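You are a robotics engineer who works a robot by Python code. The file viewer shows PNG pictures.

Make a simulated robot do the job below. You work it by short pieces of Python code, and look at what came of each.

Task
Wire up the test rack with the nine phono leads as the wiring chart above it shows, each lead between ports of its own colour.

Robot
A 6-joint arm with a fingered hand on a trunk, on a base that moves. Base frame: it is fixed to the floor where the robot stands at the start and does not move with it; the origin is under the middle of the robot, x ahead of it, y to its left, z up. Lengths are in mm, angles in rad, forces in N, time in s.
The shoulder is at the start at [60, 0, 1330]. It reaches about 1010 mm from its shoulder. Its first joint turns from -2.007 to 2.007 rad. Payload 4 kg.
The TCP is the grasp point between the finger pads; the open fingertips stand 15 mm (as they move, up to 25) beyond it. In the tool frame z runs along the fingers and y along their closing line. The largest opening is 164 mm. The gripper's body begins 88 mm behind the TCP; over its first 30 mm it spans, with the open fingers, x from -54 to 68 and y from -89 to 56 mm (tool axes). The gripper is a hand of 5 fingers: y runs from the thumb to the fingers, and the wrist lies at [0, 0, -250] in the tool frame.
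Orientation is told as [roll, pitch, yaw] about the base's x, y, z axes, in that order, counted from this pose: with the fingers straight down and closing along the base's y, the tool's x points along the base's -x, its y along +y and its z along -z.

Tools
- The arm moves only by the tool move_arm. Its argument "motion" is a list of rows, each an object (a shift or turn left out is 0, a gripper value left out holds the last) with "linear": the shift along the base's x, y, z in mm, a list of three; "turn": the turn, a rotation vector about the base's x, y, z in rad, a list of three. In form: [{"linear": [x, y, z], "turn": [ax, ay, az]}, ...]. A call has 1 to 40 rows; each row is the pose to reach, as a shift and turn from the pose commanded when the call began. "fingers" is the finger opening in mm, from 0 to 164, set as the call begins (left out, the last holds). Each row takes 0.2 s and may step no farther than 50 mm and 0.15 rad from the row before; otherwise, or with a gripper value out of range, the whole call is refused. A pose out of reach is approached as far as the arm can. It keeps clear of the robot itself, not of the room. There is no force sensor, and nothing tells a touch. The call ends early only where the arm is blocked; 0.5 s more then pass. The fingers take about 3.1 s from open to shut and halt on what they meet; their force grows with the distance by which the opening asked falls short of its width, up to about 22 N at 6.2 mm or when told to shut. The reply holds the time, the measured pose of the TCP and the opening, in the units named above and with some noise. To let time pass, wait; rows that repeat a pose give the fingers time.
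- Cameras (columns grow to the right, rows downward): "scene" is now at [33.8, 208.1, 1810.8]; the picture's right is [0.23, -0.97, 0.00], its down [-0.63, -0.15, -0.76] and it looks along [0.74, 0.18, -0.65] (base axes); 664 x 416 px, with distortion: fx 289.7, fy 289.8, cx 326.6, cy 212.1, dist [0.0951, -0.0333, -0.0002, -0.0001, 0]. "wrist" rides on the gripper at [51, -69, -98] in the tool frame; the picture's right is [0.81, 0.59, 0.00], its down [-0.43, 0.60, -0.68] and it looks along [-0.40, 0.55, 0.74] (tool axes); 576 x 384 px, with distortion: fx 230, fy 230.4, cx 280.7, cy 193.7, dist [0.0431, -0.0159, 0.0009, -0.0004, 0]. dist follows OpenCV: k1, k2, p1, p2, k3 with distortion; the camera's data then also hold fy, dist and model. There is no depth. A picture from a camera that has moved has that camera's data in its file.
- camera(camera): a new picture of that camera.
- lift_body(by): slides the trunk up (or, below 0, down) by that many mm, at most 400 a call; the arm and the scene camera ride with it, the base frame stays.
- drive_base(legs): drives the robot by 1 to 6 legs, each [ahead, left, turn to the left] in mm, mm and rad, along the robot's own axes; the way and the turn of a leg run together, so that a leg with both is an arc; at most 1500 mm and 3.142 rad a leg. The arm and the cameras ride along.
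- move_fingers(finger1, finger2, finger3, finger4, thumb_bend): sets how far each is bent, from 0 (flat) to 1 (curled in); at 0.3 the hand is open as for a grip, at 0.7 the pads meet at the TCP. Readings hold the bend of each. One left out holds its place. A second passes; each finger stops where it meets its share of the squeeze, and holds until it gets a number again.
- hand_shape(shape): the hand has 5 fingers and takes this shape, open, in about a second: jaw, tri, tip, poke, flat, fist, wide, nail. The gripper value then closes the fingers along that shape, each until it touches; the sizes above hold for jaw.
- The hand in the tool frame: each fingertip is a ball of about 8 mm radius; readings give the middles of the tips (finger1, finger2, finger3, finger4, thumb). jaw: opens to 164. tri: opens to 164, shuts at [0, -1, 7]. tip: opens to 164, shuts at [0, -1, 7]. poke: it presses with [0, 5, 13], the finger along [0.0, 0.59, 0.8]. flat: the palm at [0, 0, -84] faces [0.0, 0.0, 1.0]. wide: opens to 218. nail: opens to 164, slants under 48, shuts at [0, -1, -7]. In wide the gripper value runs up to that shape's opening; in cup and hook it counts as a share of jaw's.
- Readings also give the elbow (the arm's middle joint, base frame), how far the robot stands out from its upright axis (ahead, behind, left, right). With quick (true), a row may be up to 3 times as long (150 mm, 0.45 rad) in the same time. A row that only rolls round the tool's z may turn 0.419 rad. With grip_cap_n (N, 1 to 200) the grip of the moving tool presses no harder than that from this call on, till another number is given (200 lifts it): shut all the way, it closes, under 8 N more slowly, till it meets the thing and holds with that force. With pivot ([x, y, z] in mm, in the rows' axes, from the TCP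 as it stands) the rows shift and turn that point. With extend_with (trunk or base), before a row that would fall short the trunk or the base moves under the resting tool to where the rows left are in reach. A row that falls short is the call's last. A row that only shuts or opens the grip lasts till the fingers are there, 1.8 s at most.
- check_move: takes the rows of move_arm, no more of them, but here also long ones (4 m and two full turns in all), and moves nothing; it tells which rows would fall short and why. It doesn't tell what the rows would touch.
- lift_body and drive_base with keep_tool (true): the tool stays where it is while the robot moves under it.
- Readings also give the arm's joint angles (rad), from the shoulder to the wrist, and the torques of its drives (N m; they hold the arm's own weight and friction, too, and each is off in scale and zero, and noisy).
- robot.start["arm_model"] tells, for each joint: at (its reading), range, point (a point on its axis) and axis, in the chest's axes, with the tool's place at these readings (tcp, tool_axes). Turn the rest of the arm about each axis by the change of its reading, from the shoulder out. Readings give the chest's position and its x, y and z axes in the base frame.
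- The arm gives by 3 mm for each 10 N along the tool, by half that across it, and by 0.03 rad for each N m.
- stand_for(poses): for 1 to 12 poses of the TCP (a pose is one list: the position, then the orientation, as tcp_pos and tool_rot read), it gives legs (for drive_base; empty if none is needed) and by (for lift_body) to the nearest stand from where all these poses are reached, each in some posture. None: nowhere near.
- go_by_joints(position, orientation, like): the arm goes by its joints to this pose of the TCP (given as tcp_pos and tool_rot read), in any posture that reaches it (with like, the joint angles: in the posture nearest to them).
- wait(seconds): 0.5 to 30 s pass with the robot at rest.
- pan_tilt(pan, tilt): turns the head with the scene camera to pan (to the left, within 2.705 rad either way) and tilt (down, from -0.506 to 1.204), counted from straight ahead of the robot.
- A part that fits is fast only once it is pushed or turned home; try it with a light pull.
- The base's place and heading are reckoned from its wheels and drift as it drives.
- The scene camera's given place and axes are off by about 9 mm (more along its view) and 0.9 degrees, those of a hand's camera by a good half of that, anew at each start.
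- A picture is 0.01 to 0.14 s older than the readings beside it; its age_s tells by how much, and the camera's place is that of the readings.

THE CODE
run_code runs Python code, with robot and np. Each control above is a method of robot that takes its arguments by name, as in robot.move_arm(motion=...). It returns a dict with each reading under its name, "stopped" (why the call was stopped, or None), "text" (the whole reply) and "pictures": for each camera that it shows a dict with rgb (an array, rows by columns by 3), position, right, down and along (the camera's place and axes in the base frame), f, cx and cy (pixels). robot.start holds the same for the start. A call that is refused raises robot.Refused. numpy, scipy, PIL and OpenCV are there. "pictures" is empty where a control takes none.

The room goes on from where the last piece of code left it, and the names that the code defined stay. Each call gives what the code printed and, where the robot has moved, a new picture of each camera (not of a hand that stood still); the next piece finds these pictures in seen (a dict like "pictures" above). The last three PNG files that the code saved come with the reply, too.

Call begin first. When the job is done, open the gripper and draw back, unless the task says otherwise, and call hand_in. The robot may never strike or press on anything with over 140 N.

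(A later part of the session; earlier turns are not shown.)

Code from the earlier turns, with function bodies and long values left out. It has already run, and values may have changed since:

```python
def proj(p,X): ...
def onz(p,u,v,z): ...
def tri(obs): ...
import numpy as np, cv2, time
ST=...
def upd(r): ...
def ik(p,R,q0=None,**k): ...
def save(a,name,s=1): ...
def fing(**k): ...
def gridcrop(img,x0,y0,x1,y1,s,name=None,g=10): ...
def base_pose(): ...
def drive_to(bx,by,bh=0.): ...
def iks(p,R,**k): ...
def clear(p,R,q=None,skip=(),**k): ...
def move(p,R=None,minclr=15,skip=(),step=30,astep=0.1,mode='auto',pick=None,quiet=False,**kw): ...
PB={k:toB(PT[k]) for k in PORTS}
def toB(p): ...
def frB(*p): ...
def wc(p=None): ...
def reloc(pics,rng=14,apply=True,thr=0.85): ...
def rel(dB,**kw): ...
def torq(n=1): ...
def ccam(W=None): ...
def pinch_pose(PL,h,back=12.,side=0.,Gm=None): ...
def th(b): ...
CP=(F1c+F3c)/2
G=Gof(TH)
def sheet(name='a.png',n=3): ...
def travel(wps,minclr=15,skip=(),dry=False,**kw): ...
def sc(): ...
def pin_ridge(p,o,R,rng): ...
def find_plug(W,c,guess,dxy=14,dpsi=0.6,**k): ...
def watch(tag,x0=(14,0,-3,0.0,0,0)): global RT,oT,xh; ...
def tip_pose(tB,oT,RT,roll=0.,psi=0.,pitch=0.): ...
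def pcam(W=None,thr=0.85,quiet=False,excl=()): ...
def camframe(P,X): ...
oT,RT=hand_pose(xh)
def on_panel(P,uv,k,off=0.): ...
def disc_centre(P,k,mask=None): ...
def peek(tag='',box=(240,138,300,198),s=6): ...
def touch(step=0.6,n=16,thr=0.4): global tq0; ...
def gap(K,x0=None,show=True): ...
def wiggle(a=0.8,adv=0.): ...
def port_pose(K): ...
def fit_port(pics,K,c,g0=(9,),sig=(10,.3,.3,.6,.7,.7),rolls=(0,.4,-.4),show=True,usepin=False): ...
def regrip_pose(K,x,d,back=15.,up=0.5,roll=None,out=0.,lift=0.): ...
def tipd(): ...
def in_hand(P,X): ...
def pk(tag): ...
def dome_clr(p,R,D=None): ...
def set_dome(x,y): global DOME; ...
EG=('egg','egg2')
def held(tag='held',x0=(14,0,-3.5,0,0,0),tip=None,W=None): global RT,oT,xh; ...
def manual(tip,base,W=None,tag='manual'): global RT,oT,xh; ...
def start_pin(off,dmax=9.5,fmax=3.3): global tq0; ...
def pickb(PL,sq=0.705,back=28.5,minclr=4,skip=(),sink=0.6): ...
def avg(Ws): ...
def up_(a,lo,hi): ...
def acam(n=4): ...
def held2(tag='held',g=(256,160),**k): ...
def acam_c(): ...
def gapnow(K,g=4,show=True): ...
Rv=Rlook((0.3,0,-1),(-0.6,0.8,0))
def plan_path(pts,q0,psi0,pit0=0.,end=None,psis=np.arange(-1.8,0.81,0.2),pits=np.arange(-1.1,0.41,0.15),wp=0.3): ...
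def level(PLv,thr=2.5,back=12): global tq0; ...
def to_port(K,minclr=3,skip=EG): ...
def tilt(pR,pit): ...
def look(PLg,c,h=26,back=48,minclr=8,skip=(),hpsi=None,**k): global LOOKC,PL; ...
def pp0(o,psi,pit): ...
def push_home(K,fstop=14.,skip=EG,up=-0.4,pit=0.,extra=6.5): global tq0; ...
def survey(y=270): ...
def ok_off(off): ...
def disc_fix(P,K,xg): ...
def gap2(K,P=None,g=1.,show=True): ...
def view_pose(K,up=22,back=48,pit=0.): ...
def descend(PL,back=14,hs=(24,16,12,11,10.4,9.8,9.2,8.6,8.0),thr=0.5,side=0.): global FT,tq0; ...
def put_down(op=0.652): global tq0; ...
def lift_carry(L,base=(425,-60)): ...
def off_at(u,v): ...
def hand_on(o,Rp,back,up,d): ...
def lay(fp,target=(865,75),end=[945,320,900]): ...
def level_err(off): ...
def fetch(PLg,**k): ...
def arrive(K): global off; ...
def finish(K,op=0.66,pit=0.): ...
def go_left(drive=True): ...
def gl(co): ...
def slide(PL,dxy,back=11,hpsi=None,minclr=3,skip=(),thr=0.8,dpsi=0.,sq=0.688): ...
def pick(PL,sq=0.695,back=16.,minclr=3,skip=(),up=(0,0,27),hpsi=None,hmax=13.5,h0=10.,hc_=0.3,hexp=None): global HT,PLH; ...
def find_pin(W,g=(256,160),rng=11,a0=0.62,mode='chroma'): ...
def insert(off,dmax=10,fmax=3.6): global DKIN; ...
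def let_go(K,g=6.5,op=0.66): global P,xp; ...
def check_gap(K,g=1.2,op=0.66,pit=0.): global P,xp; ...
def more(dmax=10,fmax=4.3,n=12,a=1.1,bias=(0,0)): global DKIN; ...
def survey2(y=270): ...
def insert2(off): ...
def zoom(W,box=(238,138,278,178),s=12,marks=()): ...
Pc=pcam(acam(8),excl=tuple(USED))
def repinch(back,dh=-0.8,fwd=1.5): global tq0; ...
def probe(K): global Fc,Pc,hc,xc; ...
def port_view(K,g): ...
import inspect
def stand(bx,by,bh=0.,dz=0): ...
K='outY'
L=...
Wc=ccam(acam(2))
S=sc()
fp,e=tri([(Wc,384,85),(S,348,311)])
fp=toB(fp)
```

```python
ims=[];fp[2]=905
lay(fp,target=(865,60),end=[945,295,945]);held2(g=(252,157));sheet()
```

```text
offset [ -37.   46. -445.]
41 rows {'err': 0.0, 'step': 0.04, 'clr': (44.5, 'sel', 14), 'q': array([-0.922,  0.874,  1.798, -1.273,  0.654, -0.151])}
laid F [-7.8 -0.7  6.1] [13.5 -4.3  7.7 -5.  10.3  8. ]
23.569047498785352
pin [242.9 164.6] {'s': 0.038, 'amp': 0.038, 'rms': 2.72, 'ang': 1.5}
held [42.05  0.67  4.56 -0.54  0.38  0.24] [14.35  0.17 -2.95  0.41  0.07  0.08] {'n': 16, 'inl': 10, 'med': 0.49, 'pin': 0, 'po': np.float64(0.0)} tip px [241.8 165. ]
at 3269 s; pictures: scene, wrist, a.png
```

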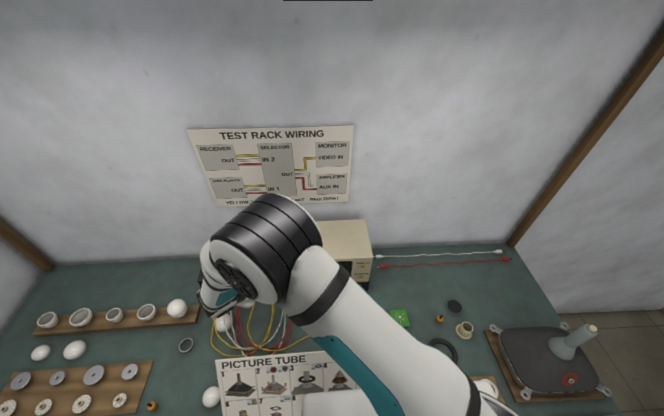

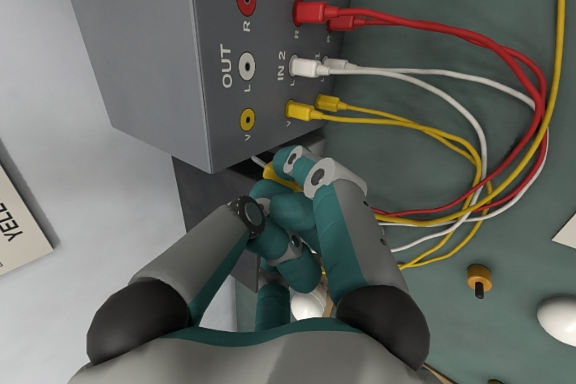

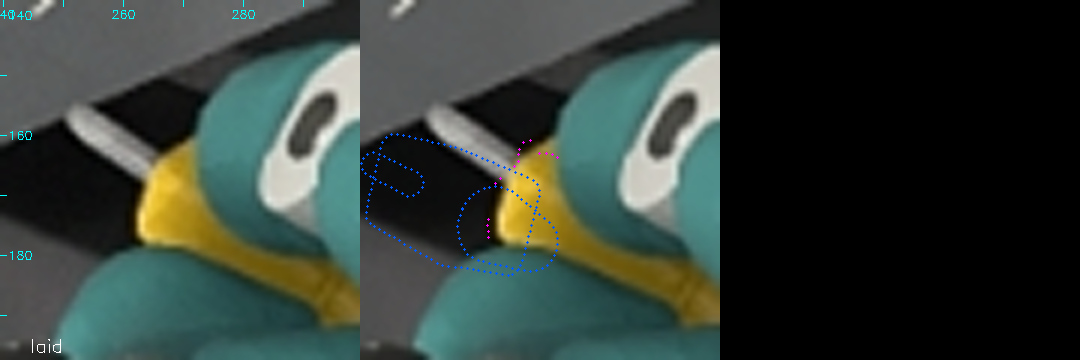

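```python
ims=[];W=acam(3);manual((250.9,156.0),(264.5,165.7),W);a=G.T@RT[:,0];print(a)
assert abs(a[1])<0.15 and abs(a[2])<0.25
travel([tip_pose([972,272,930],oT,RT)],minclr=4,skip=EG,vmax=12)
arrive(K);sheet()
```

```text
manual [15.32  0.02 -3.28  0.07 -0.01 -0.04] [16.12 -0.02 -3.31  0.04  0.03 -0.15] {'n': 20, 'inl': 20, 'med': 0.18, 'pin': 0, 'po': np.float64(0.0)} tip px [252.3 156.9]
[0.999 0.035 0.036]
6 rows {'err': 0.0, 'step': 0.11, 'clr': (39.8, 'sel', 16), 'q': array([-0.825,  0.826,  1.955, -1.716,  0.473, -0.005])}
there F [-7.2 -1.9  8.8] [13.5 -4.3  7.7 -5.  10.3  8. ]
pnp ['outW', 'outY'] [ 0.4 -4.5 -0.2 -2.2  0.   3. ] res 0.37
contact after 5.0 [-1.22 -0.05  0.01]
no ports seen
Traceback (most recent call last):
  File "code274", line 4, in <module>
    arrive(K);sheet()
    ~~~~~~^^^
  File "code204", line 9, in arrive
    peek('there');to_port(K);off=probe(K);print('level err',level_err(off).round(1))
                                 ~~~~~^^^
  File "code244", line 4, in probe
    s,Fc=touch(0.5,22,0.5);Pc=pcam(acam(8),quiet=True,excl=tuple(USED));hc,sc_=disc_centre(Pc,K);xc=toB(ST.cmdp)[0]+Fc[0]*0.5
                                                                               ~~~~~~~~~~~^^^^^^
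  File "code77", line 5, in disc_centre
    x,y,s=subpix(m);return PB[k]+[0,-(x*.25-4),-(y*.25-4)],s
                                      ~^~~~
TypeError: unsupported operand type(s) for *: 'NoneType' and 'float'
at 3283 s; pictures: scene, wrist
```

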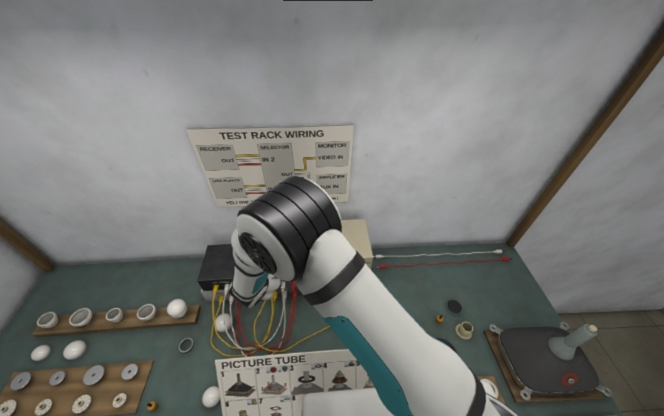

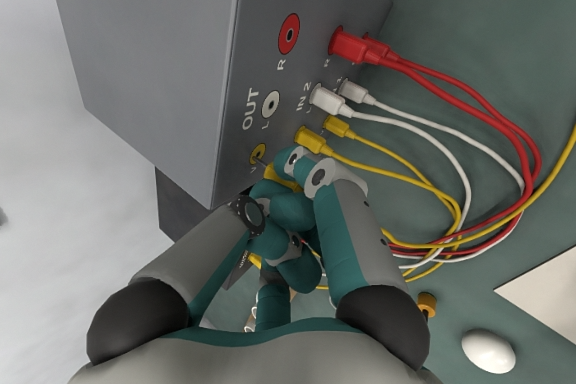

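```python
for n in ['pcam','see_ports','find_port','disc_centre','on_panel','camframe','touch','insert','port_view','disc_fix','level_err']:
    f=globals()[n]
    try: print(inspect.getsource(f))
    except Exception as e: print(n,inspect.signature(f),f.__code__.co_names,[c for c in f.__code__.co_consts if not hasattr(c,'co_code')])
W=acam(6);Wc=ccam(W)
save(zoom(Wc,(240,20,320,180),6,marks=[(proj(Wc,frB(PB[k]))[0],(0,255,255)) for k in ['outY','outW','outR']]),'z.png')
```

```text
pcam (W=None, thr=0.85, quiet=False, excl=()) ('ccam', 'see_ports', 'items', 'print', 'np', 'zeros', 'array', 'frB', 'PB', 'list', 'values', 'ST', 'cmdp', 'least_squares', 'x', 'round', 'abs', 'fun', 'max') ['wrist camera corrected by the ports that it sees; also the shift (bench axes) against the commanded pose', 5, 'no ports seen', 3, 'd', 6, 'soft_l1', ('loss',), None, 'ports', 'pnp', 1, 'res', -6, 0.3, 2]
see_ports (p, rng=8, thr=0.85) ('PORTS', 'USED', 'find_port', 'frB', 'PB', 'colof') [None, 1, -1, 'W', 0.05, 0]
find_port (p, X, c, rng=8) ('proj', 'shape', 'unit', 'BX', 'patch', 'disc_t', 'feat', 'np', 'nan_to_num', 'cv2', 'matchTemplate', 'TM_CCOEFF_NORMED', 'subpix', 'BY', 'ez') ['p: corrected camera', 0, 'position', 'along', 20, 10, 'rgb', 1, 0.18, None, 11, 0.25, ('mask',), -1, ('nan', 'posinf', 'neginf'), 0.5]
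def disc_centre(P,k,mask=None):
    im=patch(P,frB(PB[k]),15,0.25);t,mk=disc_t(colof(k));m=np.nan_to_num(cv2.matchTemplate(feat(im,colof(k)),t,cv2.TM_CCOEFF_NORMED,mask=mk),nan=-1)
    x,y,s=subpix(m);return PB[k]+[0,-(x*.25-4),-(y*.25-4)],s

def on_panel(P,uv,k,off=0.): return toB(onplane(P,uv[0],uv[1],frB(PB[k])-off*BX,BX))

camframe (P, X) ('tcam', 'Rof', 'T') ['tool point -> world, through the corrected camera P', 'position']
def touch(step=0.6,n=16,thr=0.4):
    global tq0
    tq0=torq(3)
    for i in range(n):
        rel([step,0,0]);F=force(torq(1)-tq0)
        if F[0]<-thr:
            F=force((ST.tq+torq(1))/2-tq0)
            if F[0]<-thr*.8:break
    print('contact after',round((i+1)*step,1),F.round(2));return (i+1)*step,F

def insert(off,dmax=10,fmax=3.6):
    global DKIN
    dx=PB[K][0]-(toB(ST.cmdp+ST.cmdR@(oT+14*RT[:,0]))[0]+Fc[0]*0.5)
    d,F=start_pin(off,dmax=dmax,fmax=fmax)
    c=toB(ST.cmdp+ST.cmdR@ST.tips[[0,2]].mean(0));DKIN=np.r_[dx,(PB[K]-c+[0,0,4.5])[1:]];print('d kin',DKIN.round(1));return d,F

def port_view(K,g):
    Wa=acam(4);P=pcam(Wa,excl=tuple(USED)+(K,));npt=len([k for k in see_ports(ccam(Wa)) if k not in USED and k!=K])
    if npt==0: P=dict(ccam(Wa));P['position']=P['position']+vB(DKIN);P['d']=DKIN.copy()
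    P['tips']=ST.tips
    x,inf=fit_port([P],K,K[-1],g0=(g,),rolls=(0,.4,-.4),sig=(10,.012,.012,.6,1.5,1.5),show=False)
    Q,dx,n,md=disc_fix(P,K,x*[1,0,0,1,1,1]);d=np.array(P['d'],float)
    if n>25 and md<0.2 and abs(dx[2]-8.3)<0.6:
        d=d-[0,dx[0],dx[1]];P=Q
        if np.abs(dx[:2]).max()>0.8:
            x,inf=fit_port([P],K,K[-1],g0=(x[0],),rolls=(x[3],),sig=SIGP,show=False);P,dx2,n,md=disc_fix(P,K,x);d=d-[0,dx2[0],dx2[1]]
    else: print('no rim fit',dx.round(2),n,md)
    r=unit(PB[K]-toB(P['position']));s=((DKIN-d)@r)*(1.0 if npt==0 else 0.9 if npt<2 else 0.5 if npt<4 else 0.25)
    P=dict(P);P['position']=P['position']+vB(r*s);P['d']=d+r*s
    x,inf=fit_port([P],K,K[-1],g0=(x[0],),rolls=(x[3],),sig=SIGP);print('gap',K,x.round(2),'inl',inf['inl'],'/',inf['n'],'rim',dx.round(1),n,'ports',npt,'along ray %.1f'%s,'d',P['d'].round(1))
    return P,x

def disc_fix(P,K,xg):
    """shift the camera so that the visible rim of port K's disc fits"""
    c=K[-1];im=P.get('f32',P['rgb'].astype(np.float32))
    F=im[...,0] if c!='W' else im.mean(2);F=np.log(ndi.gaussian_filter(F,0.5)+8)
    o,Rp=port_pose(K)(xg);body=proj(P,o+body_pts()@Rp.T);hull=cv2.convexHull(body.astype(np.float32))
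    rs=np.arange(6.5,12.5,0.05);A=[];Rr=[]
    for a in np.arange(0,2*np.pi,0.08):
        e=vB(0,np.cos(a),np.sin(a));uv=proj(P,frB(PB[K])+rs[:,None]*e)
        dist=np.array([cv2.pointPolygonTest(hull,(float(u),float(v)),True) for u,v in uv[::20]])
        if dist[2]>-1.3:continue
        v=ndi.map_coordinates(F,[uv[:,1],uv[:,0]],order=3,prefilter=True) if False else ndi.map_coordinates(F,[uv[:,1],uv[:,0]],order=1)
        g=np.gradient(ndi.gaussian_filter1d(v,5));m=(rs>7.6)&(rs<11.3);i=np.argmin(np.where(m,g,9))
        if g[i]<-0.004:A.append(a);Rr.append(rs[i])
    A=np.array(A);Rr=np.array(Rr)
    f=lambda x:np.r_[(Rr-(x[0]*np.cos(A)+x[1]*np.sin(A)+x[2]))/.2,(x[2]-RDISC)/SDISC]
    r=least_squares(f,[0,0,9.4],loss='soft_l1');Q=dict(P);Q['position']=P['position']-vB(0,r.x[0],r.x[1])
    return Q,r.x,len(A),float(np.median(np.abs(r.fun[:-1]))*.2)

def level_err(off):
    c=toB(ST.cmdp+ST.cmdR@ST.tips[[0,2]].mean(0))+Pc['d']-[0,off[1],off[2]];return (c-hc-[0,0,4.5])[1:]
at 3283 s; pictures: z.png
```

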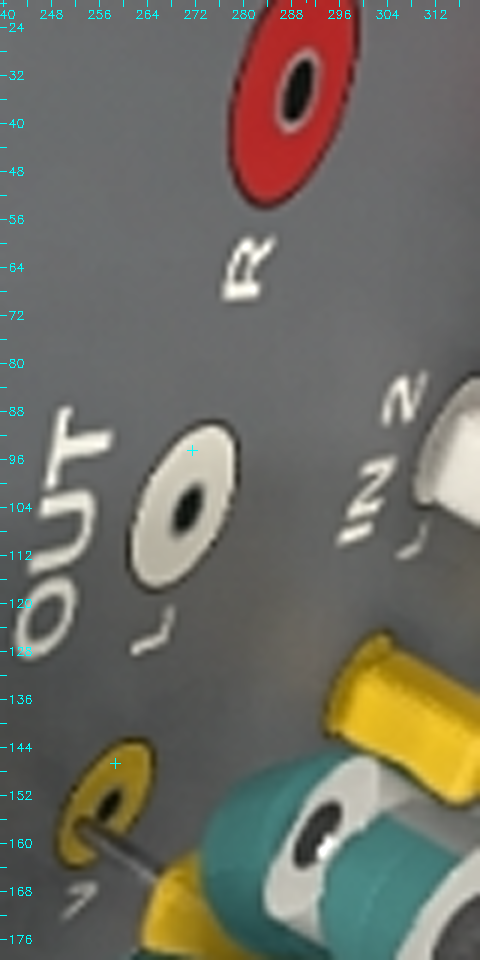

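```python
c=pcam.__code__;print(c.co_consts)
pcam.__code__=c.replace(co_consts=tuple(9 if (type(k) is int and k==5) else k for k in c.co_consts))
ims=[];rel([-3,0,0]);off=probe(K);print(level_err(off).round(1),Pc['d'])
```

```text
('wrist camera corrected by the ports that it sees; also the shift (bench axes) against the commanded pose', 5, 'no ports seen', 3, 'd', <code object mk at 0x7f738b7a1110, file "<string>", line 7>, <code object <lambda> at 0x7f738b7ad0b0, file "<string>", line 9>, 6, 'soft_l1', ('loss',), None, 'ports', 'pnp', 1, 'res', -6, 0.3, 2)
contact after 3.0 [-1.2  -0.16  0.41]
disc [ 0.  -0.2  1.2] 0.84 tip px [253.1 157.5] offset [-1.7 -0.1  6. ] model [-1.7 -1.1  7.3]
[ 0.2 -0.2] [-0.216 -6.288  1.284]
at 3292 s; pictures: scene, wrist, z.png
```

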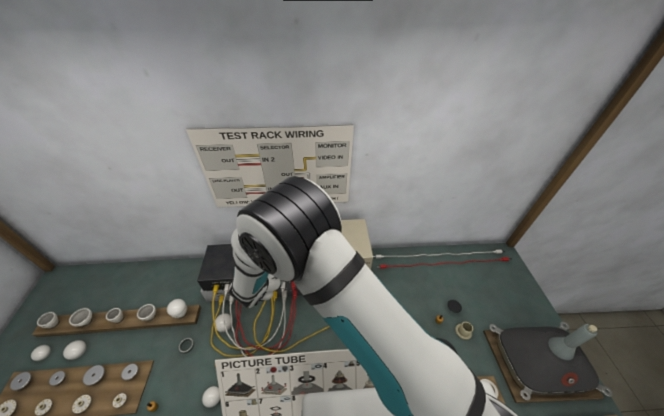

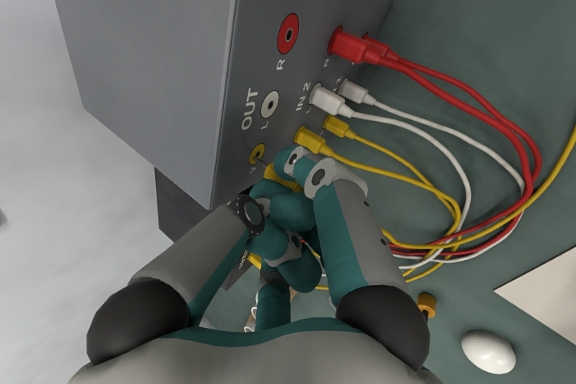

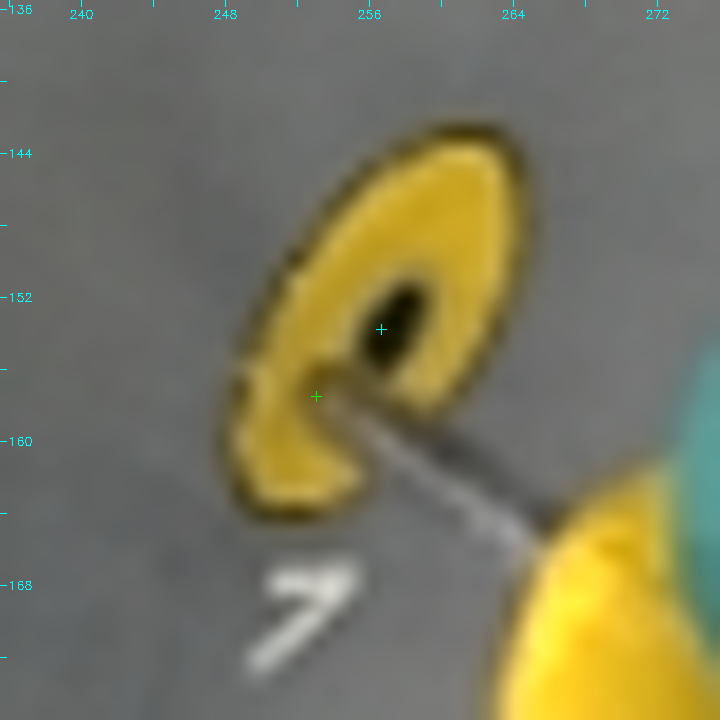

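```python
ims=[];off=off_at(253.7,157.6);insert2(off)
```

```text
offset [-1.6  0.3  5.2]
2.2 F [-0.2 -0.   0. ] [12.8 -2.7  7.8 -5.  10.3  8. ]
5.2 F [-1.3 -0.3  0.3] [12.8 -2.7  7.8 -5.4 11.5  8.7]
7.2 F [-2.8 -0.   0.7] [13.5 -2.6  7.9 -4.9 11.4  7.6]
8.7 F [-1.6 -0.3  1. ] [12.9 -3.1  8.1 -5.2 11.7  7.7]
-0.2:[ 0.3  0.2 -0.3] 1.0:[-0.  -0.  -0.1] 2.2:[ 0.7  0.1 -0.8] 3.2:[-0.1  0.  -0.2] 4.2:[-0.9  0.2  0.3] 5.2:[-1.3 -0.3  0.3] 6.2:[-3.1 -0.1  1.1] 6.7:[-3.4 -0.3  1.1] 7.2:[-2.8 -0.   0.7] 7.7:[-2.9  0.1  1. ] 8.2:[-2.7 -0.2  0.9] 8.7:[-1.6 -0.3  1. ] 9.7:[-2.5 -0.8  0.9] 10.2:[ 2.1 -0.2  0.5]
10.2 F [ 2.3 -0.1 -1.1] [13.2 -3.4  7.8 -6.   9.9  6.1]
d kin [ 0.5 -5.5 -1.8]
at 3326 s; pictures: scene, wrist, a.png
```

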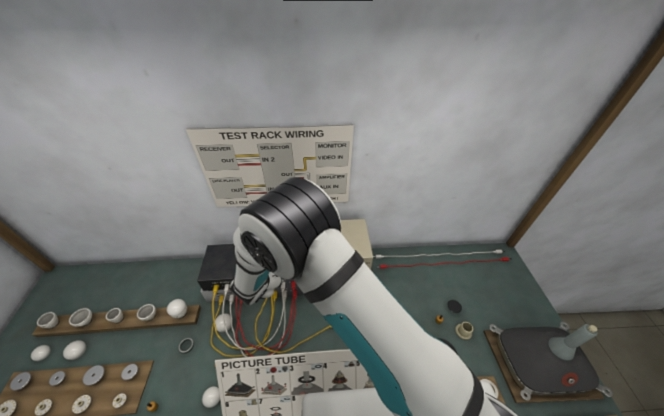

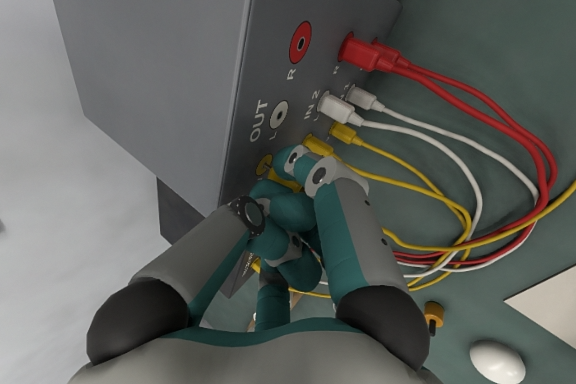

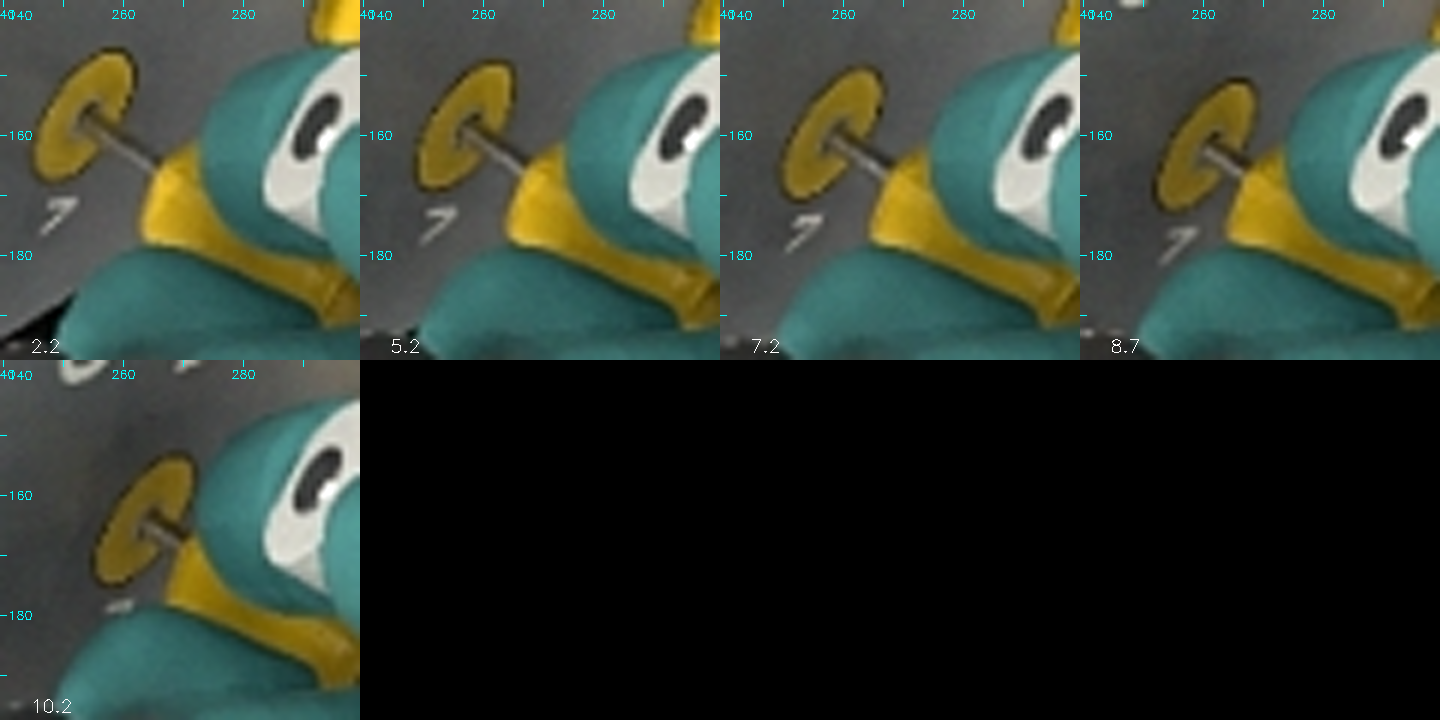

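```python
ims=[];finish(K)
```

```text
open F [ 0.3 -0.3 -0.5] [13.9 -5.1  7.8 -9.2 12.4  7.6]
pnp ['outW'] [ 1.1 -5.9 -0.5 -0.1  0.  -0.3] res 0.02
gap outY [ 7.59 -0.01 -0.02 -0.02  0.18  0.47] inl 56 / 71 rim [-0.6  0.9  8.2] 66 ports 1 along ray -0.3 d [ 0.9 -5.3 -1.4]
shut F [-4.4 -0.4  2.4] [ 9.1 -3.3  7.6 -6.1  7.9  8. ]
1.5:[-4.9 -0.2  1.7] 3.0:[-6. -0.  2.] 4.5:[-6.9 -0.2  2.2] 6.0:[-5.8 -1.1  1.7] 7.5:[-6.8 -0.5  2.4] 9.0:[-10.3  -0.8   1.5] 10.0:[-11.1   0.1   1.8] 11.0:[-4.8 -0.4  4.7] 12.5:[-12.7   0.4   1.2] 12.9:[-9.7 -1.8  2.1] 13.9:[-12.7   0.9   3.3] 14.3:[-11.7  -1.3   2.5] tipd 18.1 lat [-0.6 -1. ]
end F [-11.7  -1.3   2.5] [ 8.8 -3.9  6.8 -5.2  7.5  7.8]
pnp ['outW'] [ 0.2 -5.1 -1.2 -0.   0.1 -0.3] res 0.01
gap outY [ 1.5  -0.   -0.01 -0.17  0.14  0.38] inl 44 / 56 rim [-0.9  1.2  7.9] 46 ports 1 along ray -0.8 d [-0.2 -4.6 -1.8]
['disR', 'disW', 'disY', 'in1R', 'in1W', 'in1Y', 'in2R', 'in2W', 'in2Y', 'outY', 'recR', 'recW', 'recY']
at 3371 s; pictures: scene, wrist, a.png
```

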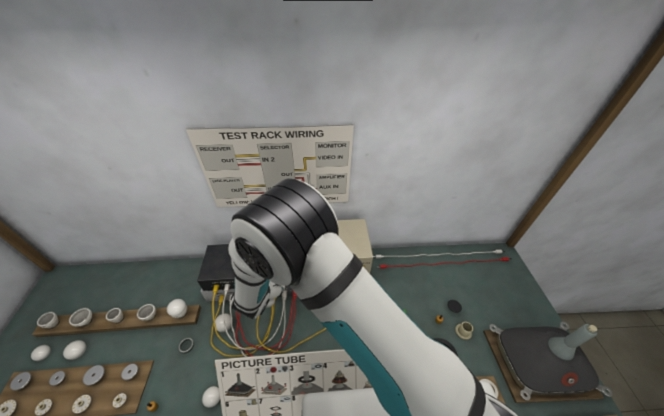

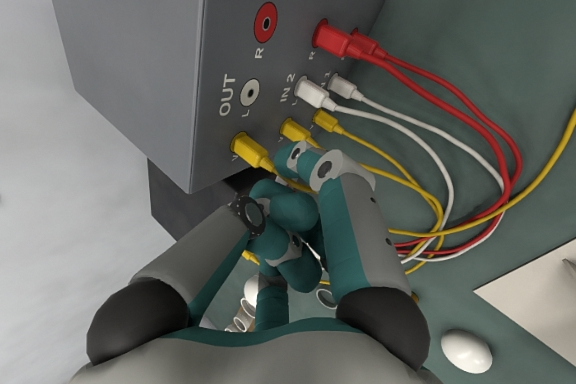

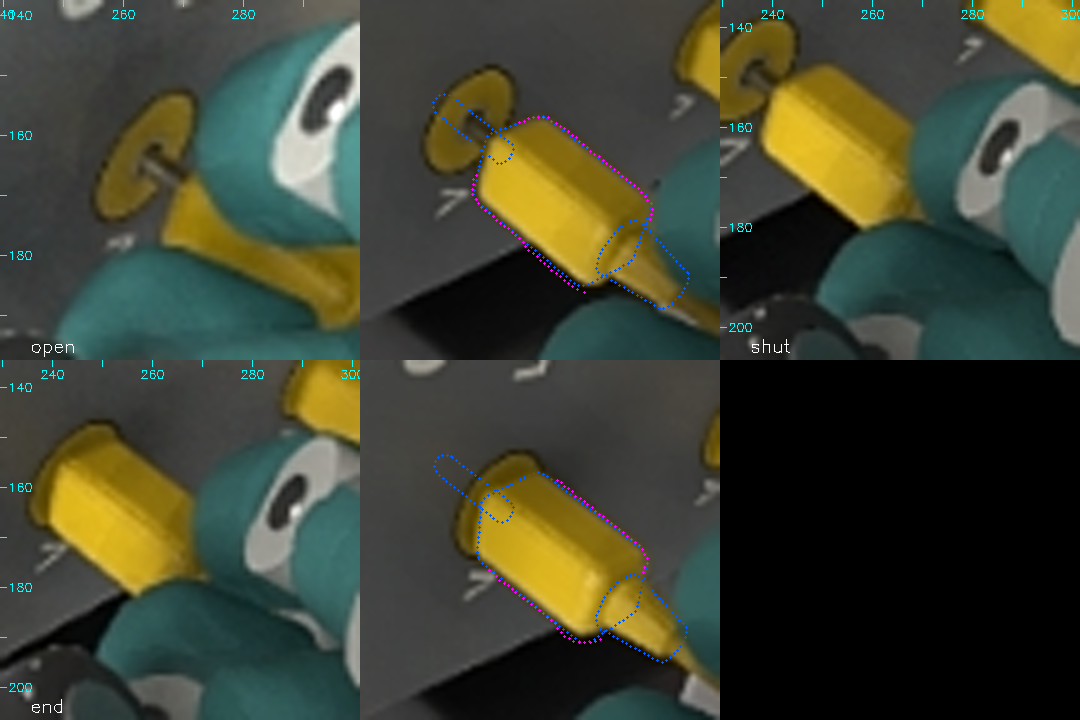

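```python
ims=[];push_home(K,extra=7.5);check_gap(K);sheet()
```

```text
shut F [-5.2  0.7  4.2] [ 8.9 -2.9  8.  -5.3  8.1  8.4]
1.5:[-5.2  0.7  0.9] 3.0:[-8.   0.7  2.5] 4.0:[-9.5  0.4  3.2] 5.0:[-12.3  -0.3   6.2] 6.0:[-12.4   0.7   6. ] 7.0:[-15.1  -0.7   6.5] 7.4:[-15.5  -1.2   6.7] tipd 18.6 lat [-0.4  1.5]
end F [-15.3  -1.1   6.6] [ 9.  -2.5  8.9 -5.6  8.9  7.4]
pnp ['outW'] [ 2.  -5.8 -0.  -0.1 -0.1 -0.2] res 0.02
gap outY [ 1.48 -0.   -0.01 -0.17  0.13  0.35] inl 47 / 56 rim [-0.7  1.3  8. ] 46 ports 1 along ray -0.5 d [ 1.7 -5.4 -0.9]
at 3398 s; pictures: scene, wrist, a.png
```

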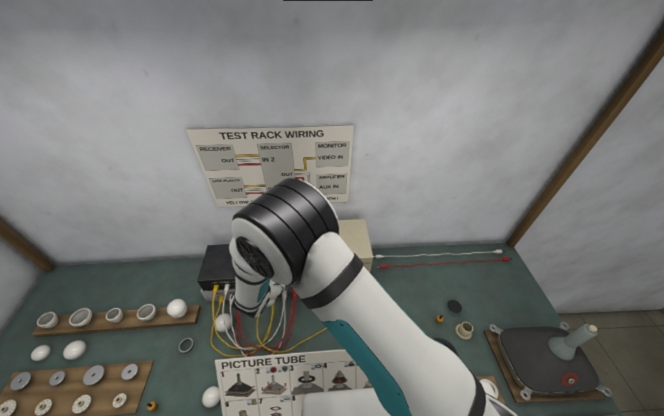

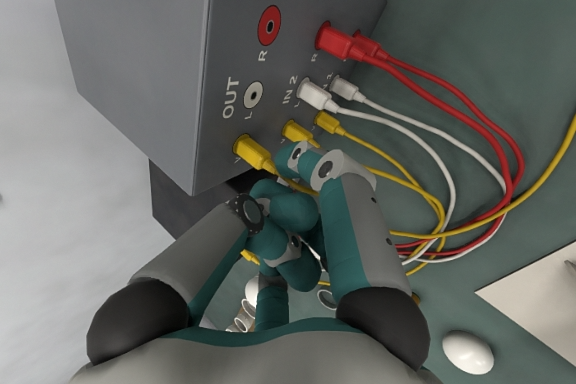

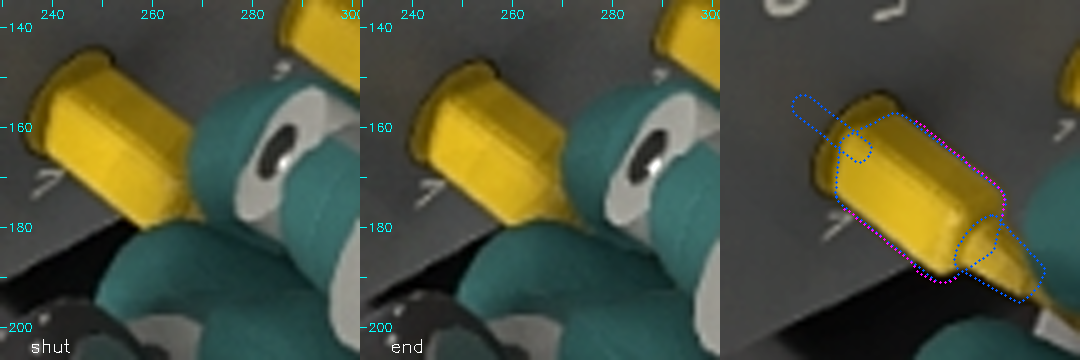

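```python
ims=[];rel([0,0,45]);rel([-25,0,80])
W1=survey2(200)
print(ST.r['head pan, tilt'])
r=robot.pan_tilt(pan=-1.5,tilt=1.2);S=robot.camera(camera='scene')['pictures']['scene'];save(S['rgb'],'c.png')
r=robot.pan_tilt(pan=-0.099,tilt=0.799);upd(r)
```

```text
[-0.099, 0.799]
at 3409 s; pictures: scene, wrist, b.png, c.png
```

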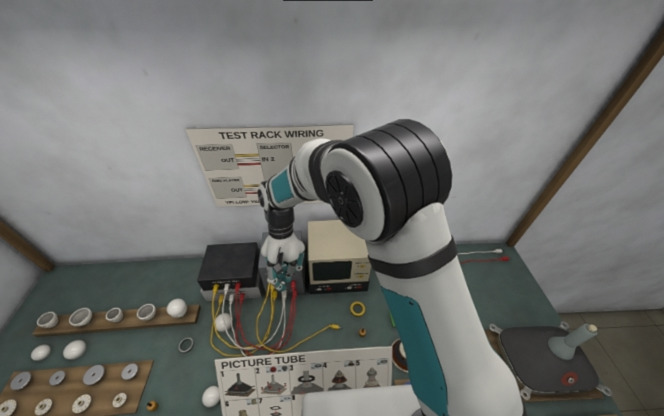

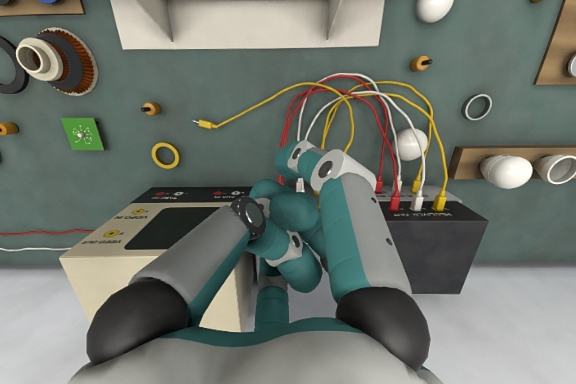

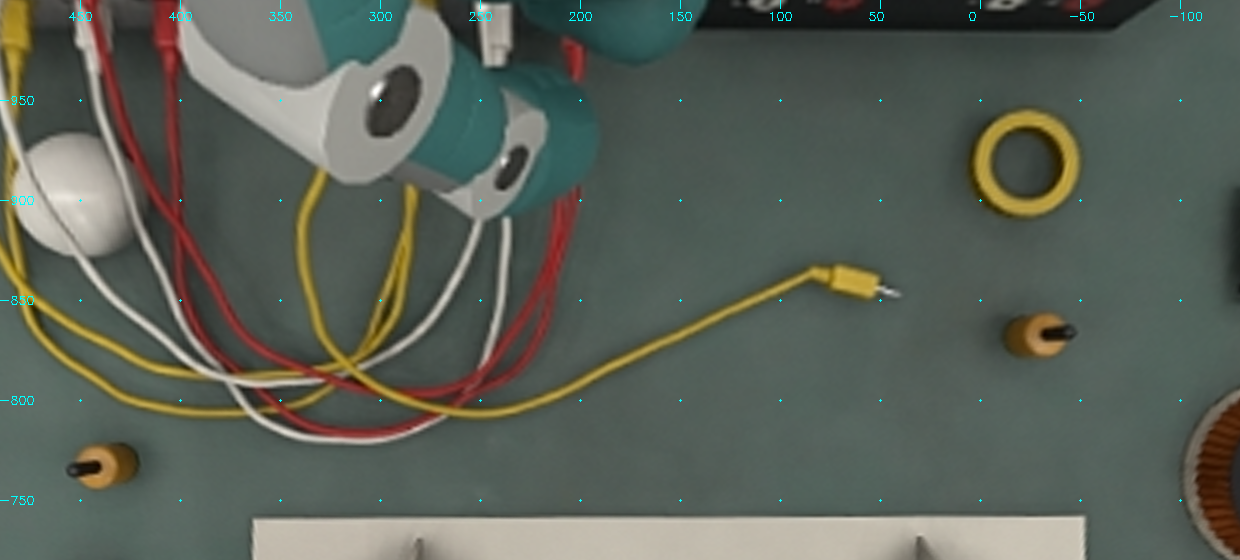

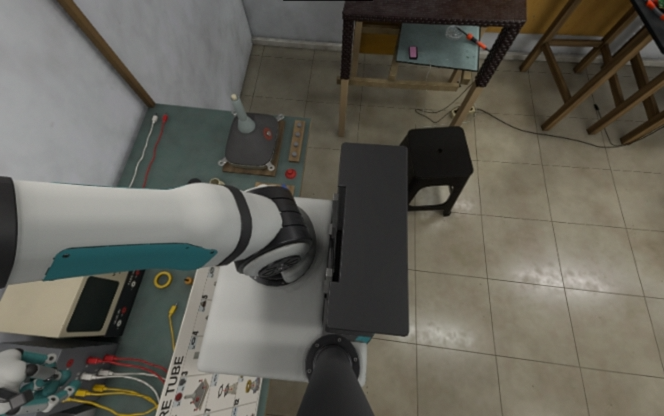

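```python
for nm,u,v,z in [('stool foot',447,213,0),('foot2',409,208,0),('seat',470,175,450),('seat',408,178,450),('bench edge',305,150,760),('bench corner',310,115,760)]:
    print(nm,toB(onz(S,u,v,z)).round())
save(gridcrop(S['rgb'],280,90,500,250,5,g=20),'c.png')
print(ST.r['stands out'],base_pose())
```

```text
stool foot [-337. -687.   -0.]
foot2 [-100. -700.   -0.]
seat [-276. -708.  450.]
seat [  24. -667.  450.]
bench edge [ 509. -583.  760.]
bench corner [ 508. -752.  760.]
[588.0, 351.0, 318.0, 308.0] (np.float64(424.88618201790996), np.float64(-72.88914928975697), np.float64(0.015137119647251396))
at 3409 s; pictures: c.png
```

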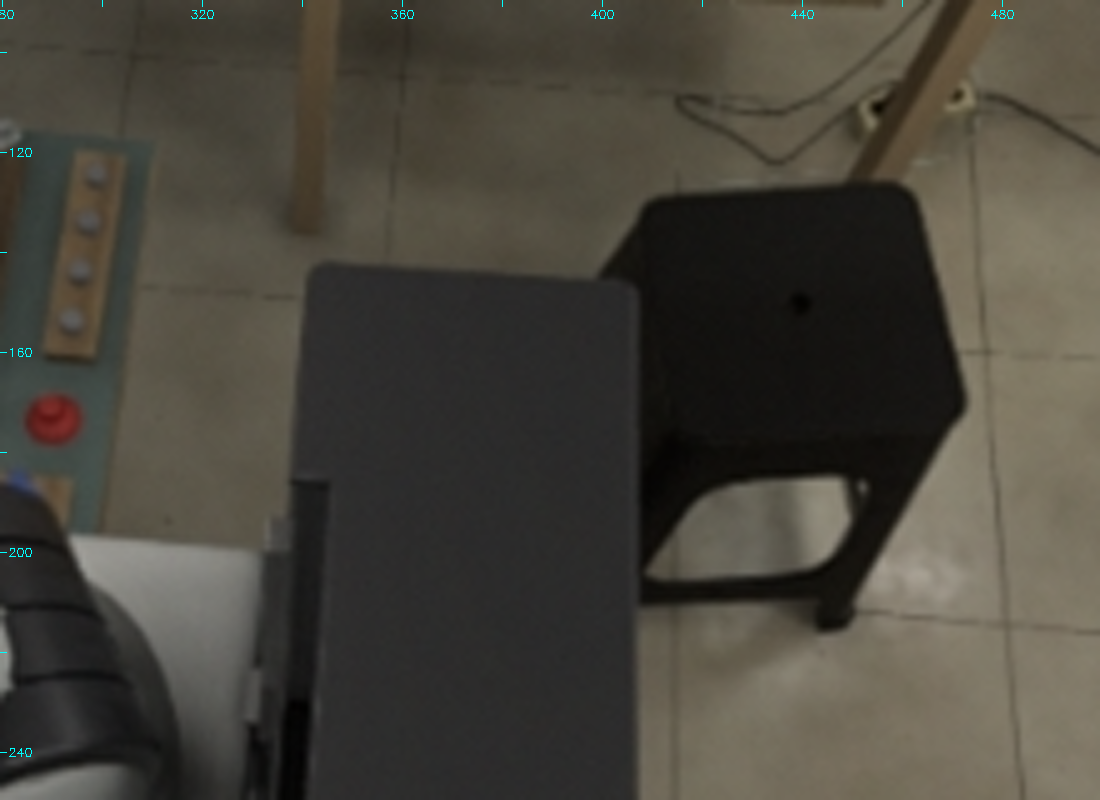

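```python
oTn=CP+15*G[:,0]-3.4*G[:,2]
for b in [(425,-150,0,0),(425,-170,0,0),(380,-150,0,0),(340,-150,0,0),(425,-150,0,-80),(380,-150,0,-80),(425,-73,0,-150),(380,-110,0,-100)]:
    k=stand(*b);print(b)
    for Kk in ['vidY','auxR','outW']:
        p,R=tip_pose(PB[Kk]+[8,0,0],oTn,G);s=[q for q in iks(p,R,**k) if q[4]>0]
        print('  ',Kk,[(q.round(2),clear(p,R,q,skip=('left','sel','mon','table'),**k)) for q in s])
    for nm,PLx in [('strip',[856,48,-1.8])]:
        p,R=pinch_pose(PLx,10,16);s=[q for q in iks(p,R,**k) if q[4]>0]
        print('  ',nm,[(q.round(2),clear(p,R,q,skip=('table',),**k)) for q in s])
```

```text
(425, -150, 0, 0)
   vidY [(array([-0.32,  0.93,  2.21, -2.82,  0.66,  0.63]), (61.7, 'sign', 3))]
   auxR [(array([-0.59,  1.16,  1.93, -2.52,  0.62,  0.59]), (50.4, 'sign', 3))]
   outW [(array([-0.86,  0.92,  1.8 , -1.68,  0.49, -0.08]), (90.7, 'sign', 3))]
   strip [(array([-0.72,  1.37,  1.37, -0.43,  1.01,  0.36]), (36.9, 'sel', 3))]
(425, -170, 0, 0)
   vidY [(array([-0.37,  0.93,  2.19, -2.76,  0.64,  0.62]), (61.7, 'sign', 3))]
   auxR [(array([-0.63,  1.17,  1.9 , -2.45,  0.6 ,  0.55]), (50.4, 'sign', 3))]
   outW [(array([-0.88,  0.95,  1.75, -1.59,  0.5 , -0.15]), (90.7, 'sign', 3))]
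   strip [(array([-0.75,  1.39,  1.32, -0.41,  1.05,  0.35]), (36.9, 'sel', 3))]
(380, -150, 0, 0)
   vidY [(array([-0.28,  0.95,  2.09, -2.82,  0.56,  0.58]), (61.7, 'sign', 3))]
   auxR [(array([-0.53,  1.18,  1.82, -2.5 ,  0.55,  0.5 ]), (50.4, 'sign', 3))]
   outW [(array([-0.79,  0.97,  1.69, -1.61,  0.45, -0.22]), (90.7, 'sign', 3))]
   strip [(array([-0.67,  1.43,  1.22, -0.45,  1.09,  0.29]), (36.9, 'sel', 3))]
(340, -150, 0, 0)
   vidY [(array([-0.25,  0.97,  1.98, -2.8 ,  0.48,  0.53]), (61.7, 'sign', 3))]
   auxR [(array([-0.49,  1.21,  1.71, -2.46,  0.48,  0.41]), (48.8, 'sign', 'arm'))]
   outW [(array([-0.74,  1.02,  1.58, -1.52,  0.43, -0.37]), (90.7, 'sign', 3))]
   strip [(array([-0.63,  1.49,  1.06, -0.45,  1.17,  0.22]), (36.9, 'sel', 3))]
(425, -150, 0, -80)
   vidY [(array([-0.32,  0.68,  2.32, -2.75,  0.53,  0.54]), (61.7, 'sign', 3))]
   auxR [(array([-0.59,  0.93,  2.08, -2.44,  0.56,  0.5 ]), (50.4, 'sign', 3))]
   outW [(array([-0.85,  0.73,  1.87, -1.46,  0.49, -0.33]), (90.7, 'sign', 3))]
   strip [(array([-0.72,  1.16,  1.54, -0.42,  1.05,  0.34]), (36.9, 'sel', 3))]
(380, -150, 0, -80)
   vidY [(array([-0.28,  0.71,  2.2 , -2.74,  0.45,  0.48]), (61.7, 'sign', 3))]
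   auxR [(array([-0.53,  0.96,  1.97, -2.42,  0.49,  0.4 ]), (49.3, 'sign', 'arm'))]
   outW [(array([-0.79,  0.79,  1.76, -1.39,  0.46, -0.47]), (90.7, 'sign', 3))]
   strip [(array([-0.67,  1.22,  1.4 , -0.44,  1.12,  0.27]), (36.9, 'sel', 3))]
(425, -73, 0, -150)
   vidY []
   auxR [(array([-0.41,  0.7 ,  2.28, -2.63,  0.52,  0.5 ]), (50.4, 'sign', 3))]
   outW [(array([-0.74,  0.48,  2.09, -1.46,  0.43, -0.44]), (90.7, 'sign', 3))]
   strip [(array([-0.6 ,  0.92,  1.82, -0.51,  0.99,  0.31]), (36.9, 'sel', 3))]
(380, -110, 0, -100)
   vidY []
   auxR [(array([-0.45,  0.89,  2.05, -2.54,  0.49,  0.45]), (49.4, 'sign', 'arm'))]
   outW [(array([-0.74,  0.69,  1.88, -1.47,  0.43, -0.43]), (90.7, 'sign', 3))]
   strip [(array([-0.61,  1.13,  1.53, -0.49,  1.06,  0.27]), (36.9, 'sel', 3))]
at 3409 s; pictures: none, as the robot has not moved
```

```python
drive_to(425,-172,0)
move(frB(900,120,1060),Rv,minclr=10);print(reloc([wc(acam(3))]));print(base_pose())
```

```text
base [ 425.028 -172.401    0.018] None
move [ 900.  120. 1060.] {'err': 0.0, 'step': 0.21, 'clr': (88.9, 'mon', 14), 'q': array([-0.7  ,  0.44 ,  2.074, -0.467,  0.455,  0.522])}
reloc [['outR', 'outW', 'auxW', 'tapW', 'vidY', 'vidOut']] shift [-0.5  2.4 -0.7  4.6] rms 0.15
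[-0.52   2.44  -0.679  4.571]
(np.float64(423.8889650973652), np.float64(-172.39486685623498), np.float64(0.013565948019624408))
at 3411 s; pictures: scene, wrist
```

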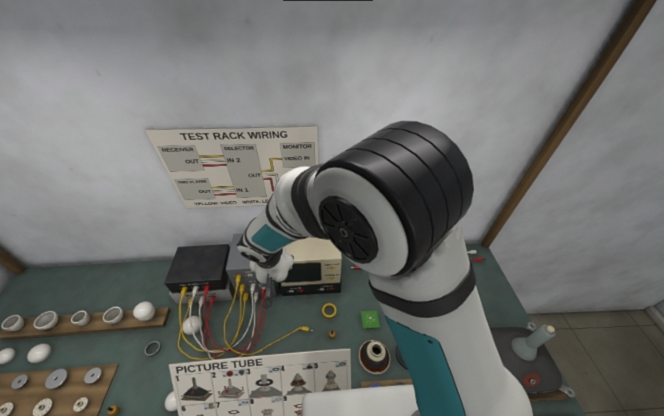

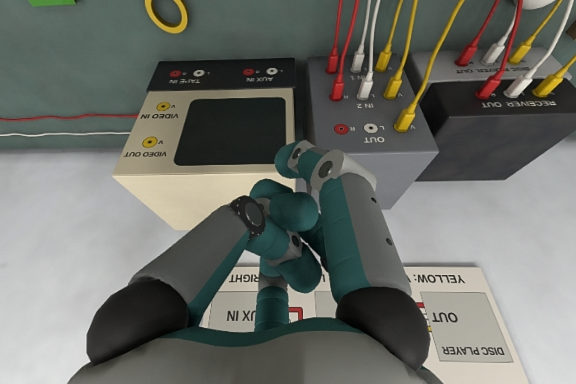

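```python
ims=[];COL='Y';K='vidY'
fing(finger1=0.648,finger3=0.648)
move(*pinch_pose([856,50,-1.75],130,48),minclr=10)
W=ccam(acam(2));x,inf,data=find_plug(W,'Y',[856,50,-1.8],usepin=False);print(x,inf)
ok=fetch(x);print(ok);sheet()
```

```text
move [864.6  97.6 897.9] {'err': 0.0, 'step': 0.11, 'clr': (56.1, 'sel', 0), 'q': array([-0.784,  1.128,  1.449, -0.384,  1.166,  0.295])}
[859.676  41.544  -1.821] {'n': 52, 'inl': 48, 'med': 0.09, 'pin': 0, 'po': np.float64(0.0), 's': 0.8}
plug [860.95  39.88  -1.82] {'n': 76, 'inl': 69, 'med': 0.13, 'pin': 0, 'po': np.float64(0.0), 's': 0.7}
touch at 11.7 [-0.   0.3  1.1]
down F [-0.3  0.4  1.4] [ 19.6  -7.5   7.2 -12.1  16.    6.8]
shift [-1.   1.6]
before shut [ 0.1 -0.3 -0.3]
shut F [-0.3  1.5  2.1] [11.2 -3.5  9.8 -7.   9.5  9. ]
up F [-0.1 -0.  -0.2] [12.2 -4.3  8.5 -6.4 10.3  9. ]
tipd 23.7
pin [254.2 155.2] {'s': 0.103, 'amp': 0.123, 'rms': 0.59, 'ang': 0.67}
held [14.38 -0.09 -4.   -0.02 -0.01 -0.11] [14.16 -0.23 -5.16  0.02  0.01 -0.24] {'n': 15, 'inl': 14, 'med': 0.19, 'pin': 0, 'po': np.float64(0.0)} tip px [255.5 156.1]
pitch/yaw [1.   0.02 0.02]
True
at 3437 s; pictures: scene, wrist, a.png
```

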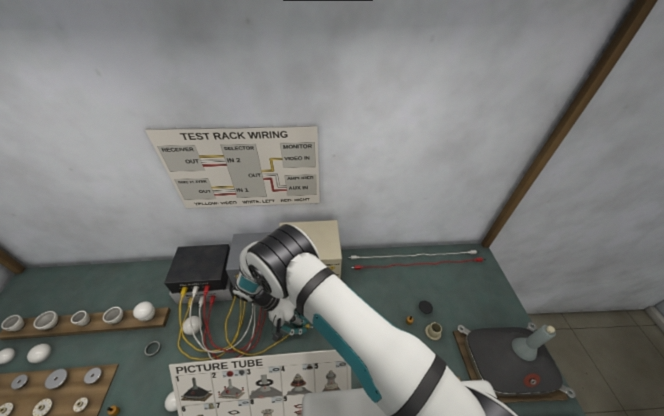

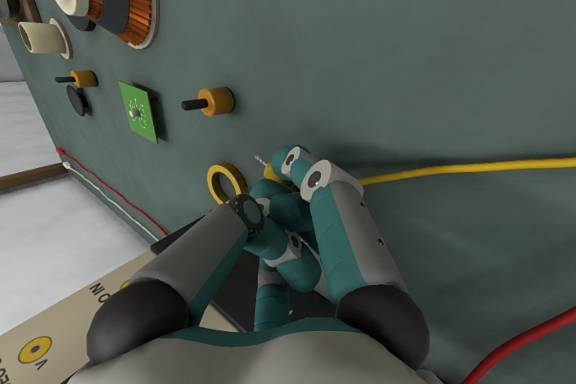

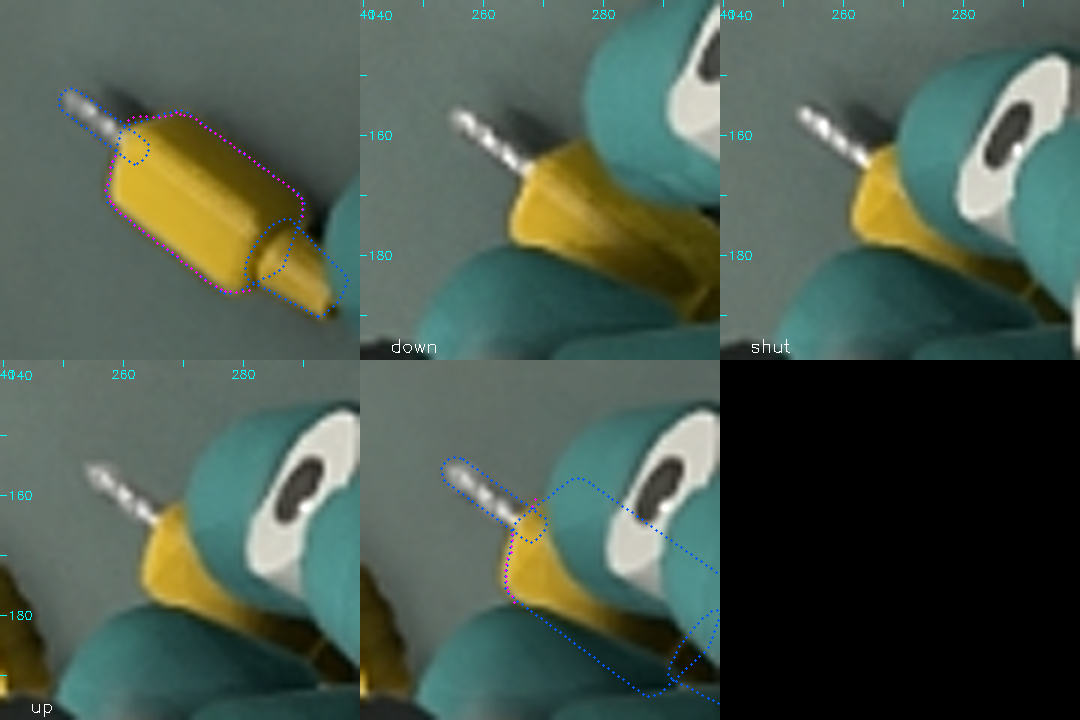

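```python
ims=[]
L=[tip_pose([885,35,865],oT,RT,psi=-1.4),tip_pose([945,-10,895],oT,RT,psi=-0.7),tip_pose([970,-36,885],oT,RT,psi=-0.1),tip_pose([974,-39,876],oT,RT)]
travel(L,dry=True)
print(ik(*tip_pose(PB[K]+[10,0,0],oT,RT),q0=[-0.37,0.93,2.19,-2.7,0.64,0.62]))
travel(L,minclr=4,vmax=12);print(tipd(),ST.q);peek('there');sheet()
```

```text
31 rows {'err': 0.0, 'step': 0.14, 'clr': (35.8, 'table', 15), 'q': array([-0.397,  0.881,  2.255, -2.715,  0.638,  0.628])}
(array([-0.369,  0.915,  2.178, -2.719,  0.599,  0.598]), 0.00011874390454421266)
32 rows {'err': 0.1, 'step': 0.13, 'clr': (35.6, 'table', 15), 'q': array([-0.397,  0.881,  2.255, -2.715,  0.638,  0.628])}
23.6510042070099 [-0.412  0.883  2.25  -2.698  0.637  0.625]
there F [0.3 1.8 1.3] [12.2 -4.3  8.5 -6.4 10.3  9. ]
at 3444 s; pictures: scene, wrist, a.png
```

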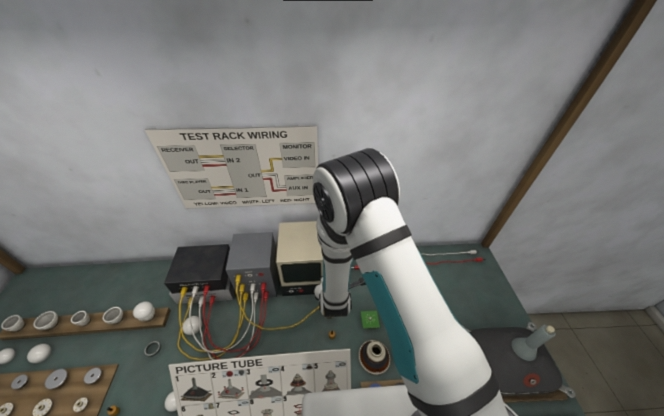

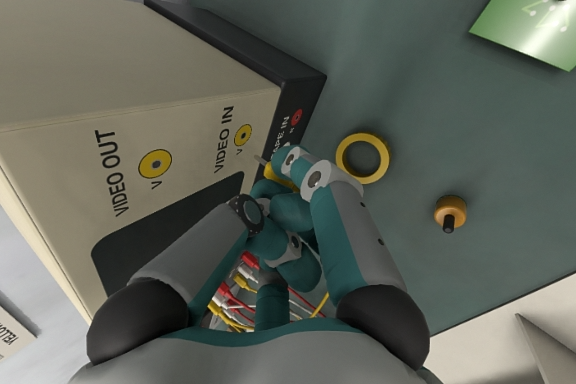

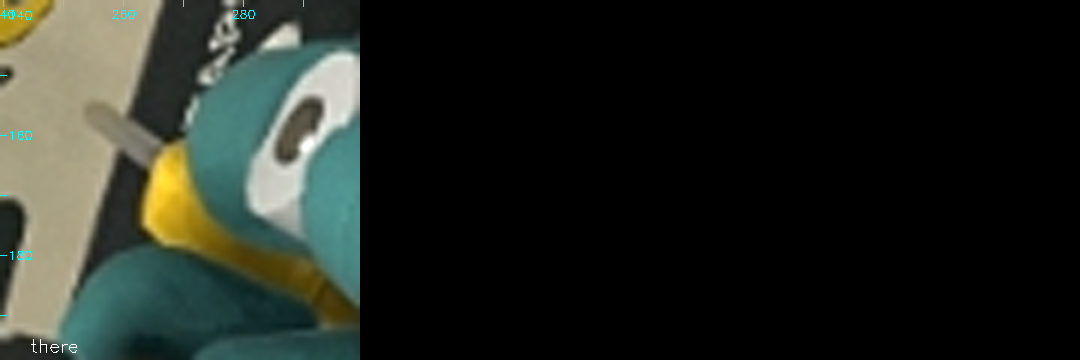

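```python
ims=[];arrive(K);print(Pc['d'],ST.q)
```

```text
there F [0.3 1.8 1.3] [12.2 -4.3  8.5 -6.4 10.3  9. ]
pnp ['tapR', 'vidY', 'vidOut'] [-0.4  4.2 -2.6  2.8 -1.   0.3] res 0.27
contact after 4.5 [-0.88 -0.3   0.21]
disc [ 0.  -0.2  0.1] 0.86 tip px [256.1 156.6] offset [-1.6  2.   4.4] model [-2.6  0.1  6.8]
level err [-0.6  2.9]
[-1.318  3.636 -2.666] [-0.384  0.885  2.215 -2.707  0.606  0.602]
at 3456 s; pictures: scene, wrist, z.png
```

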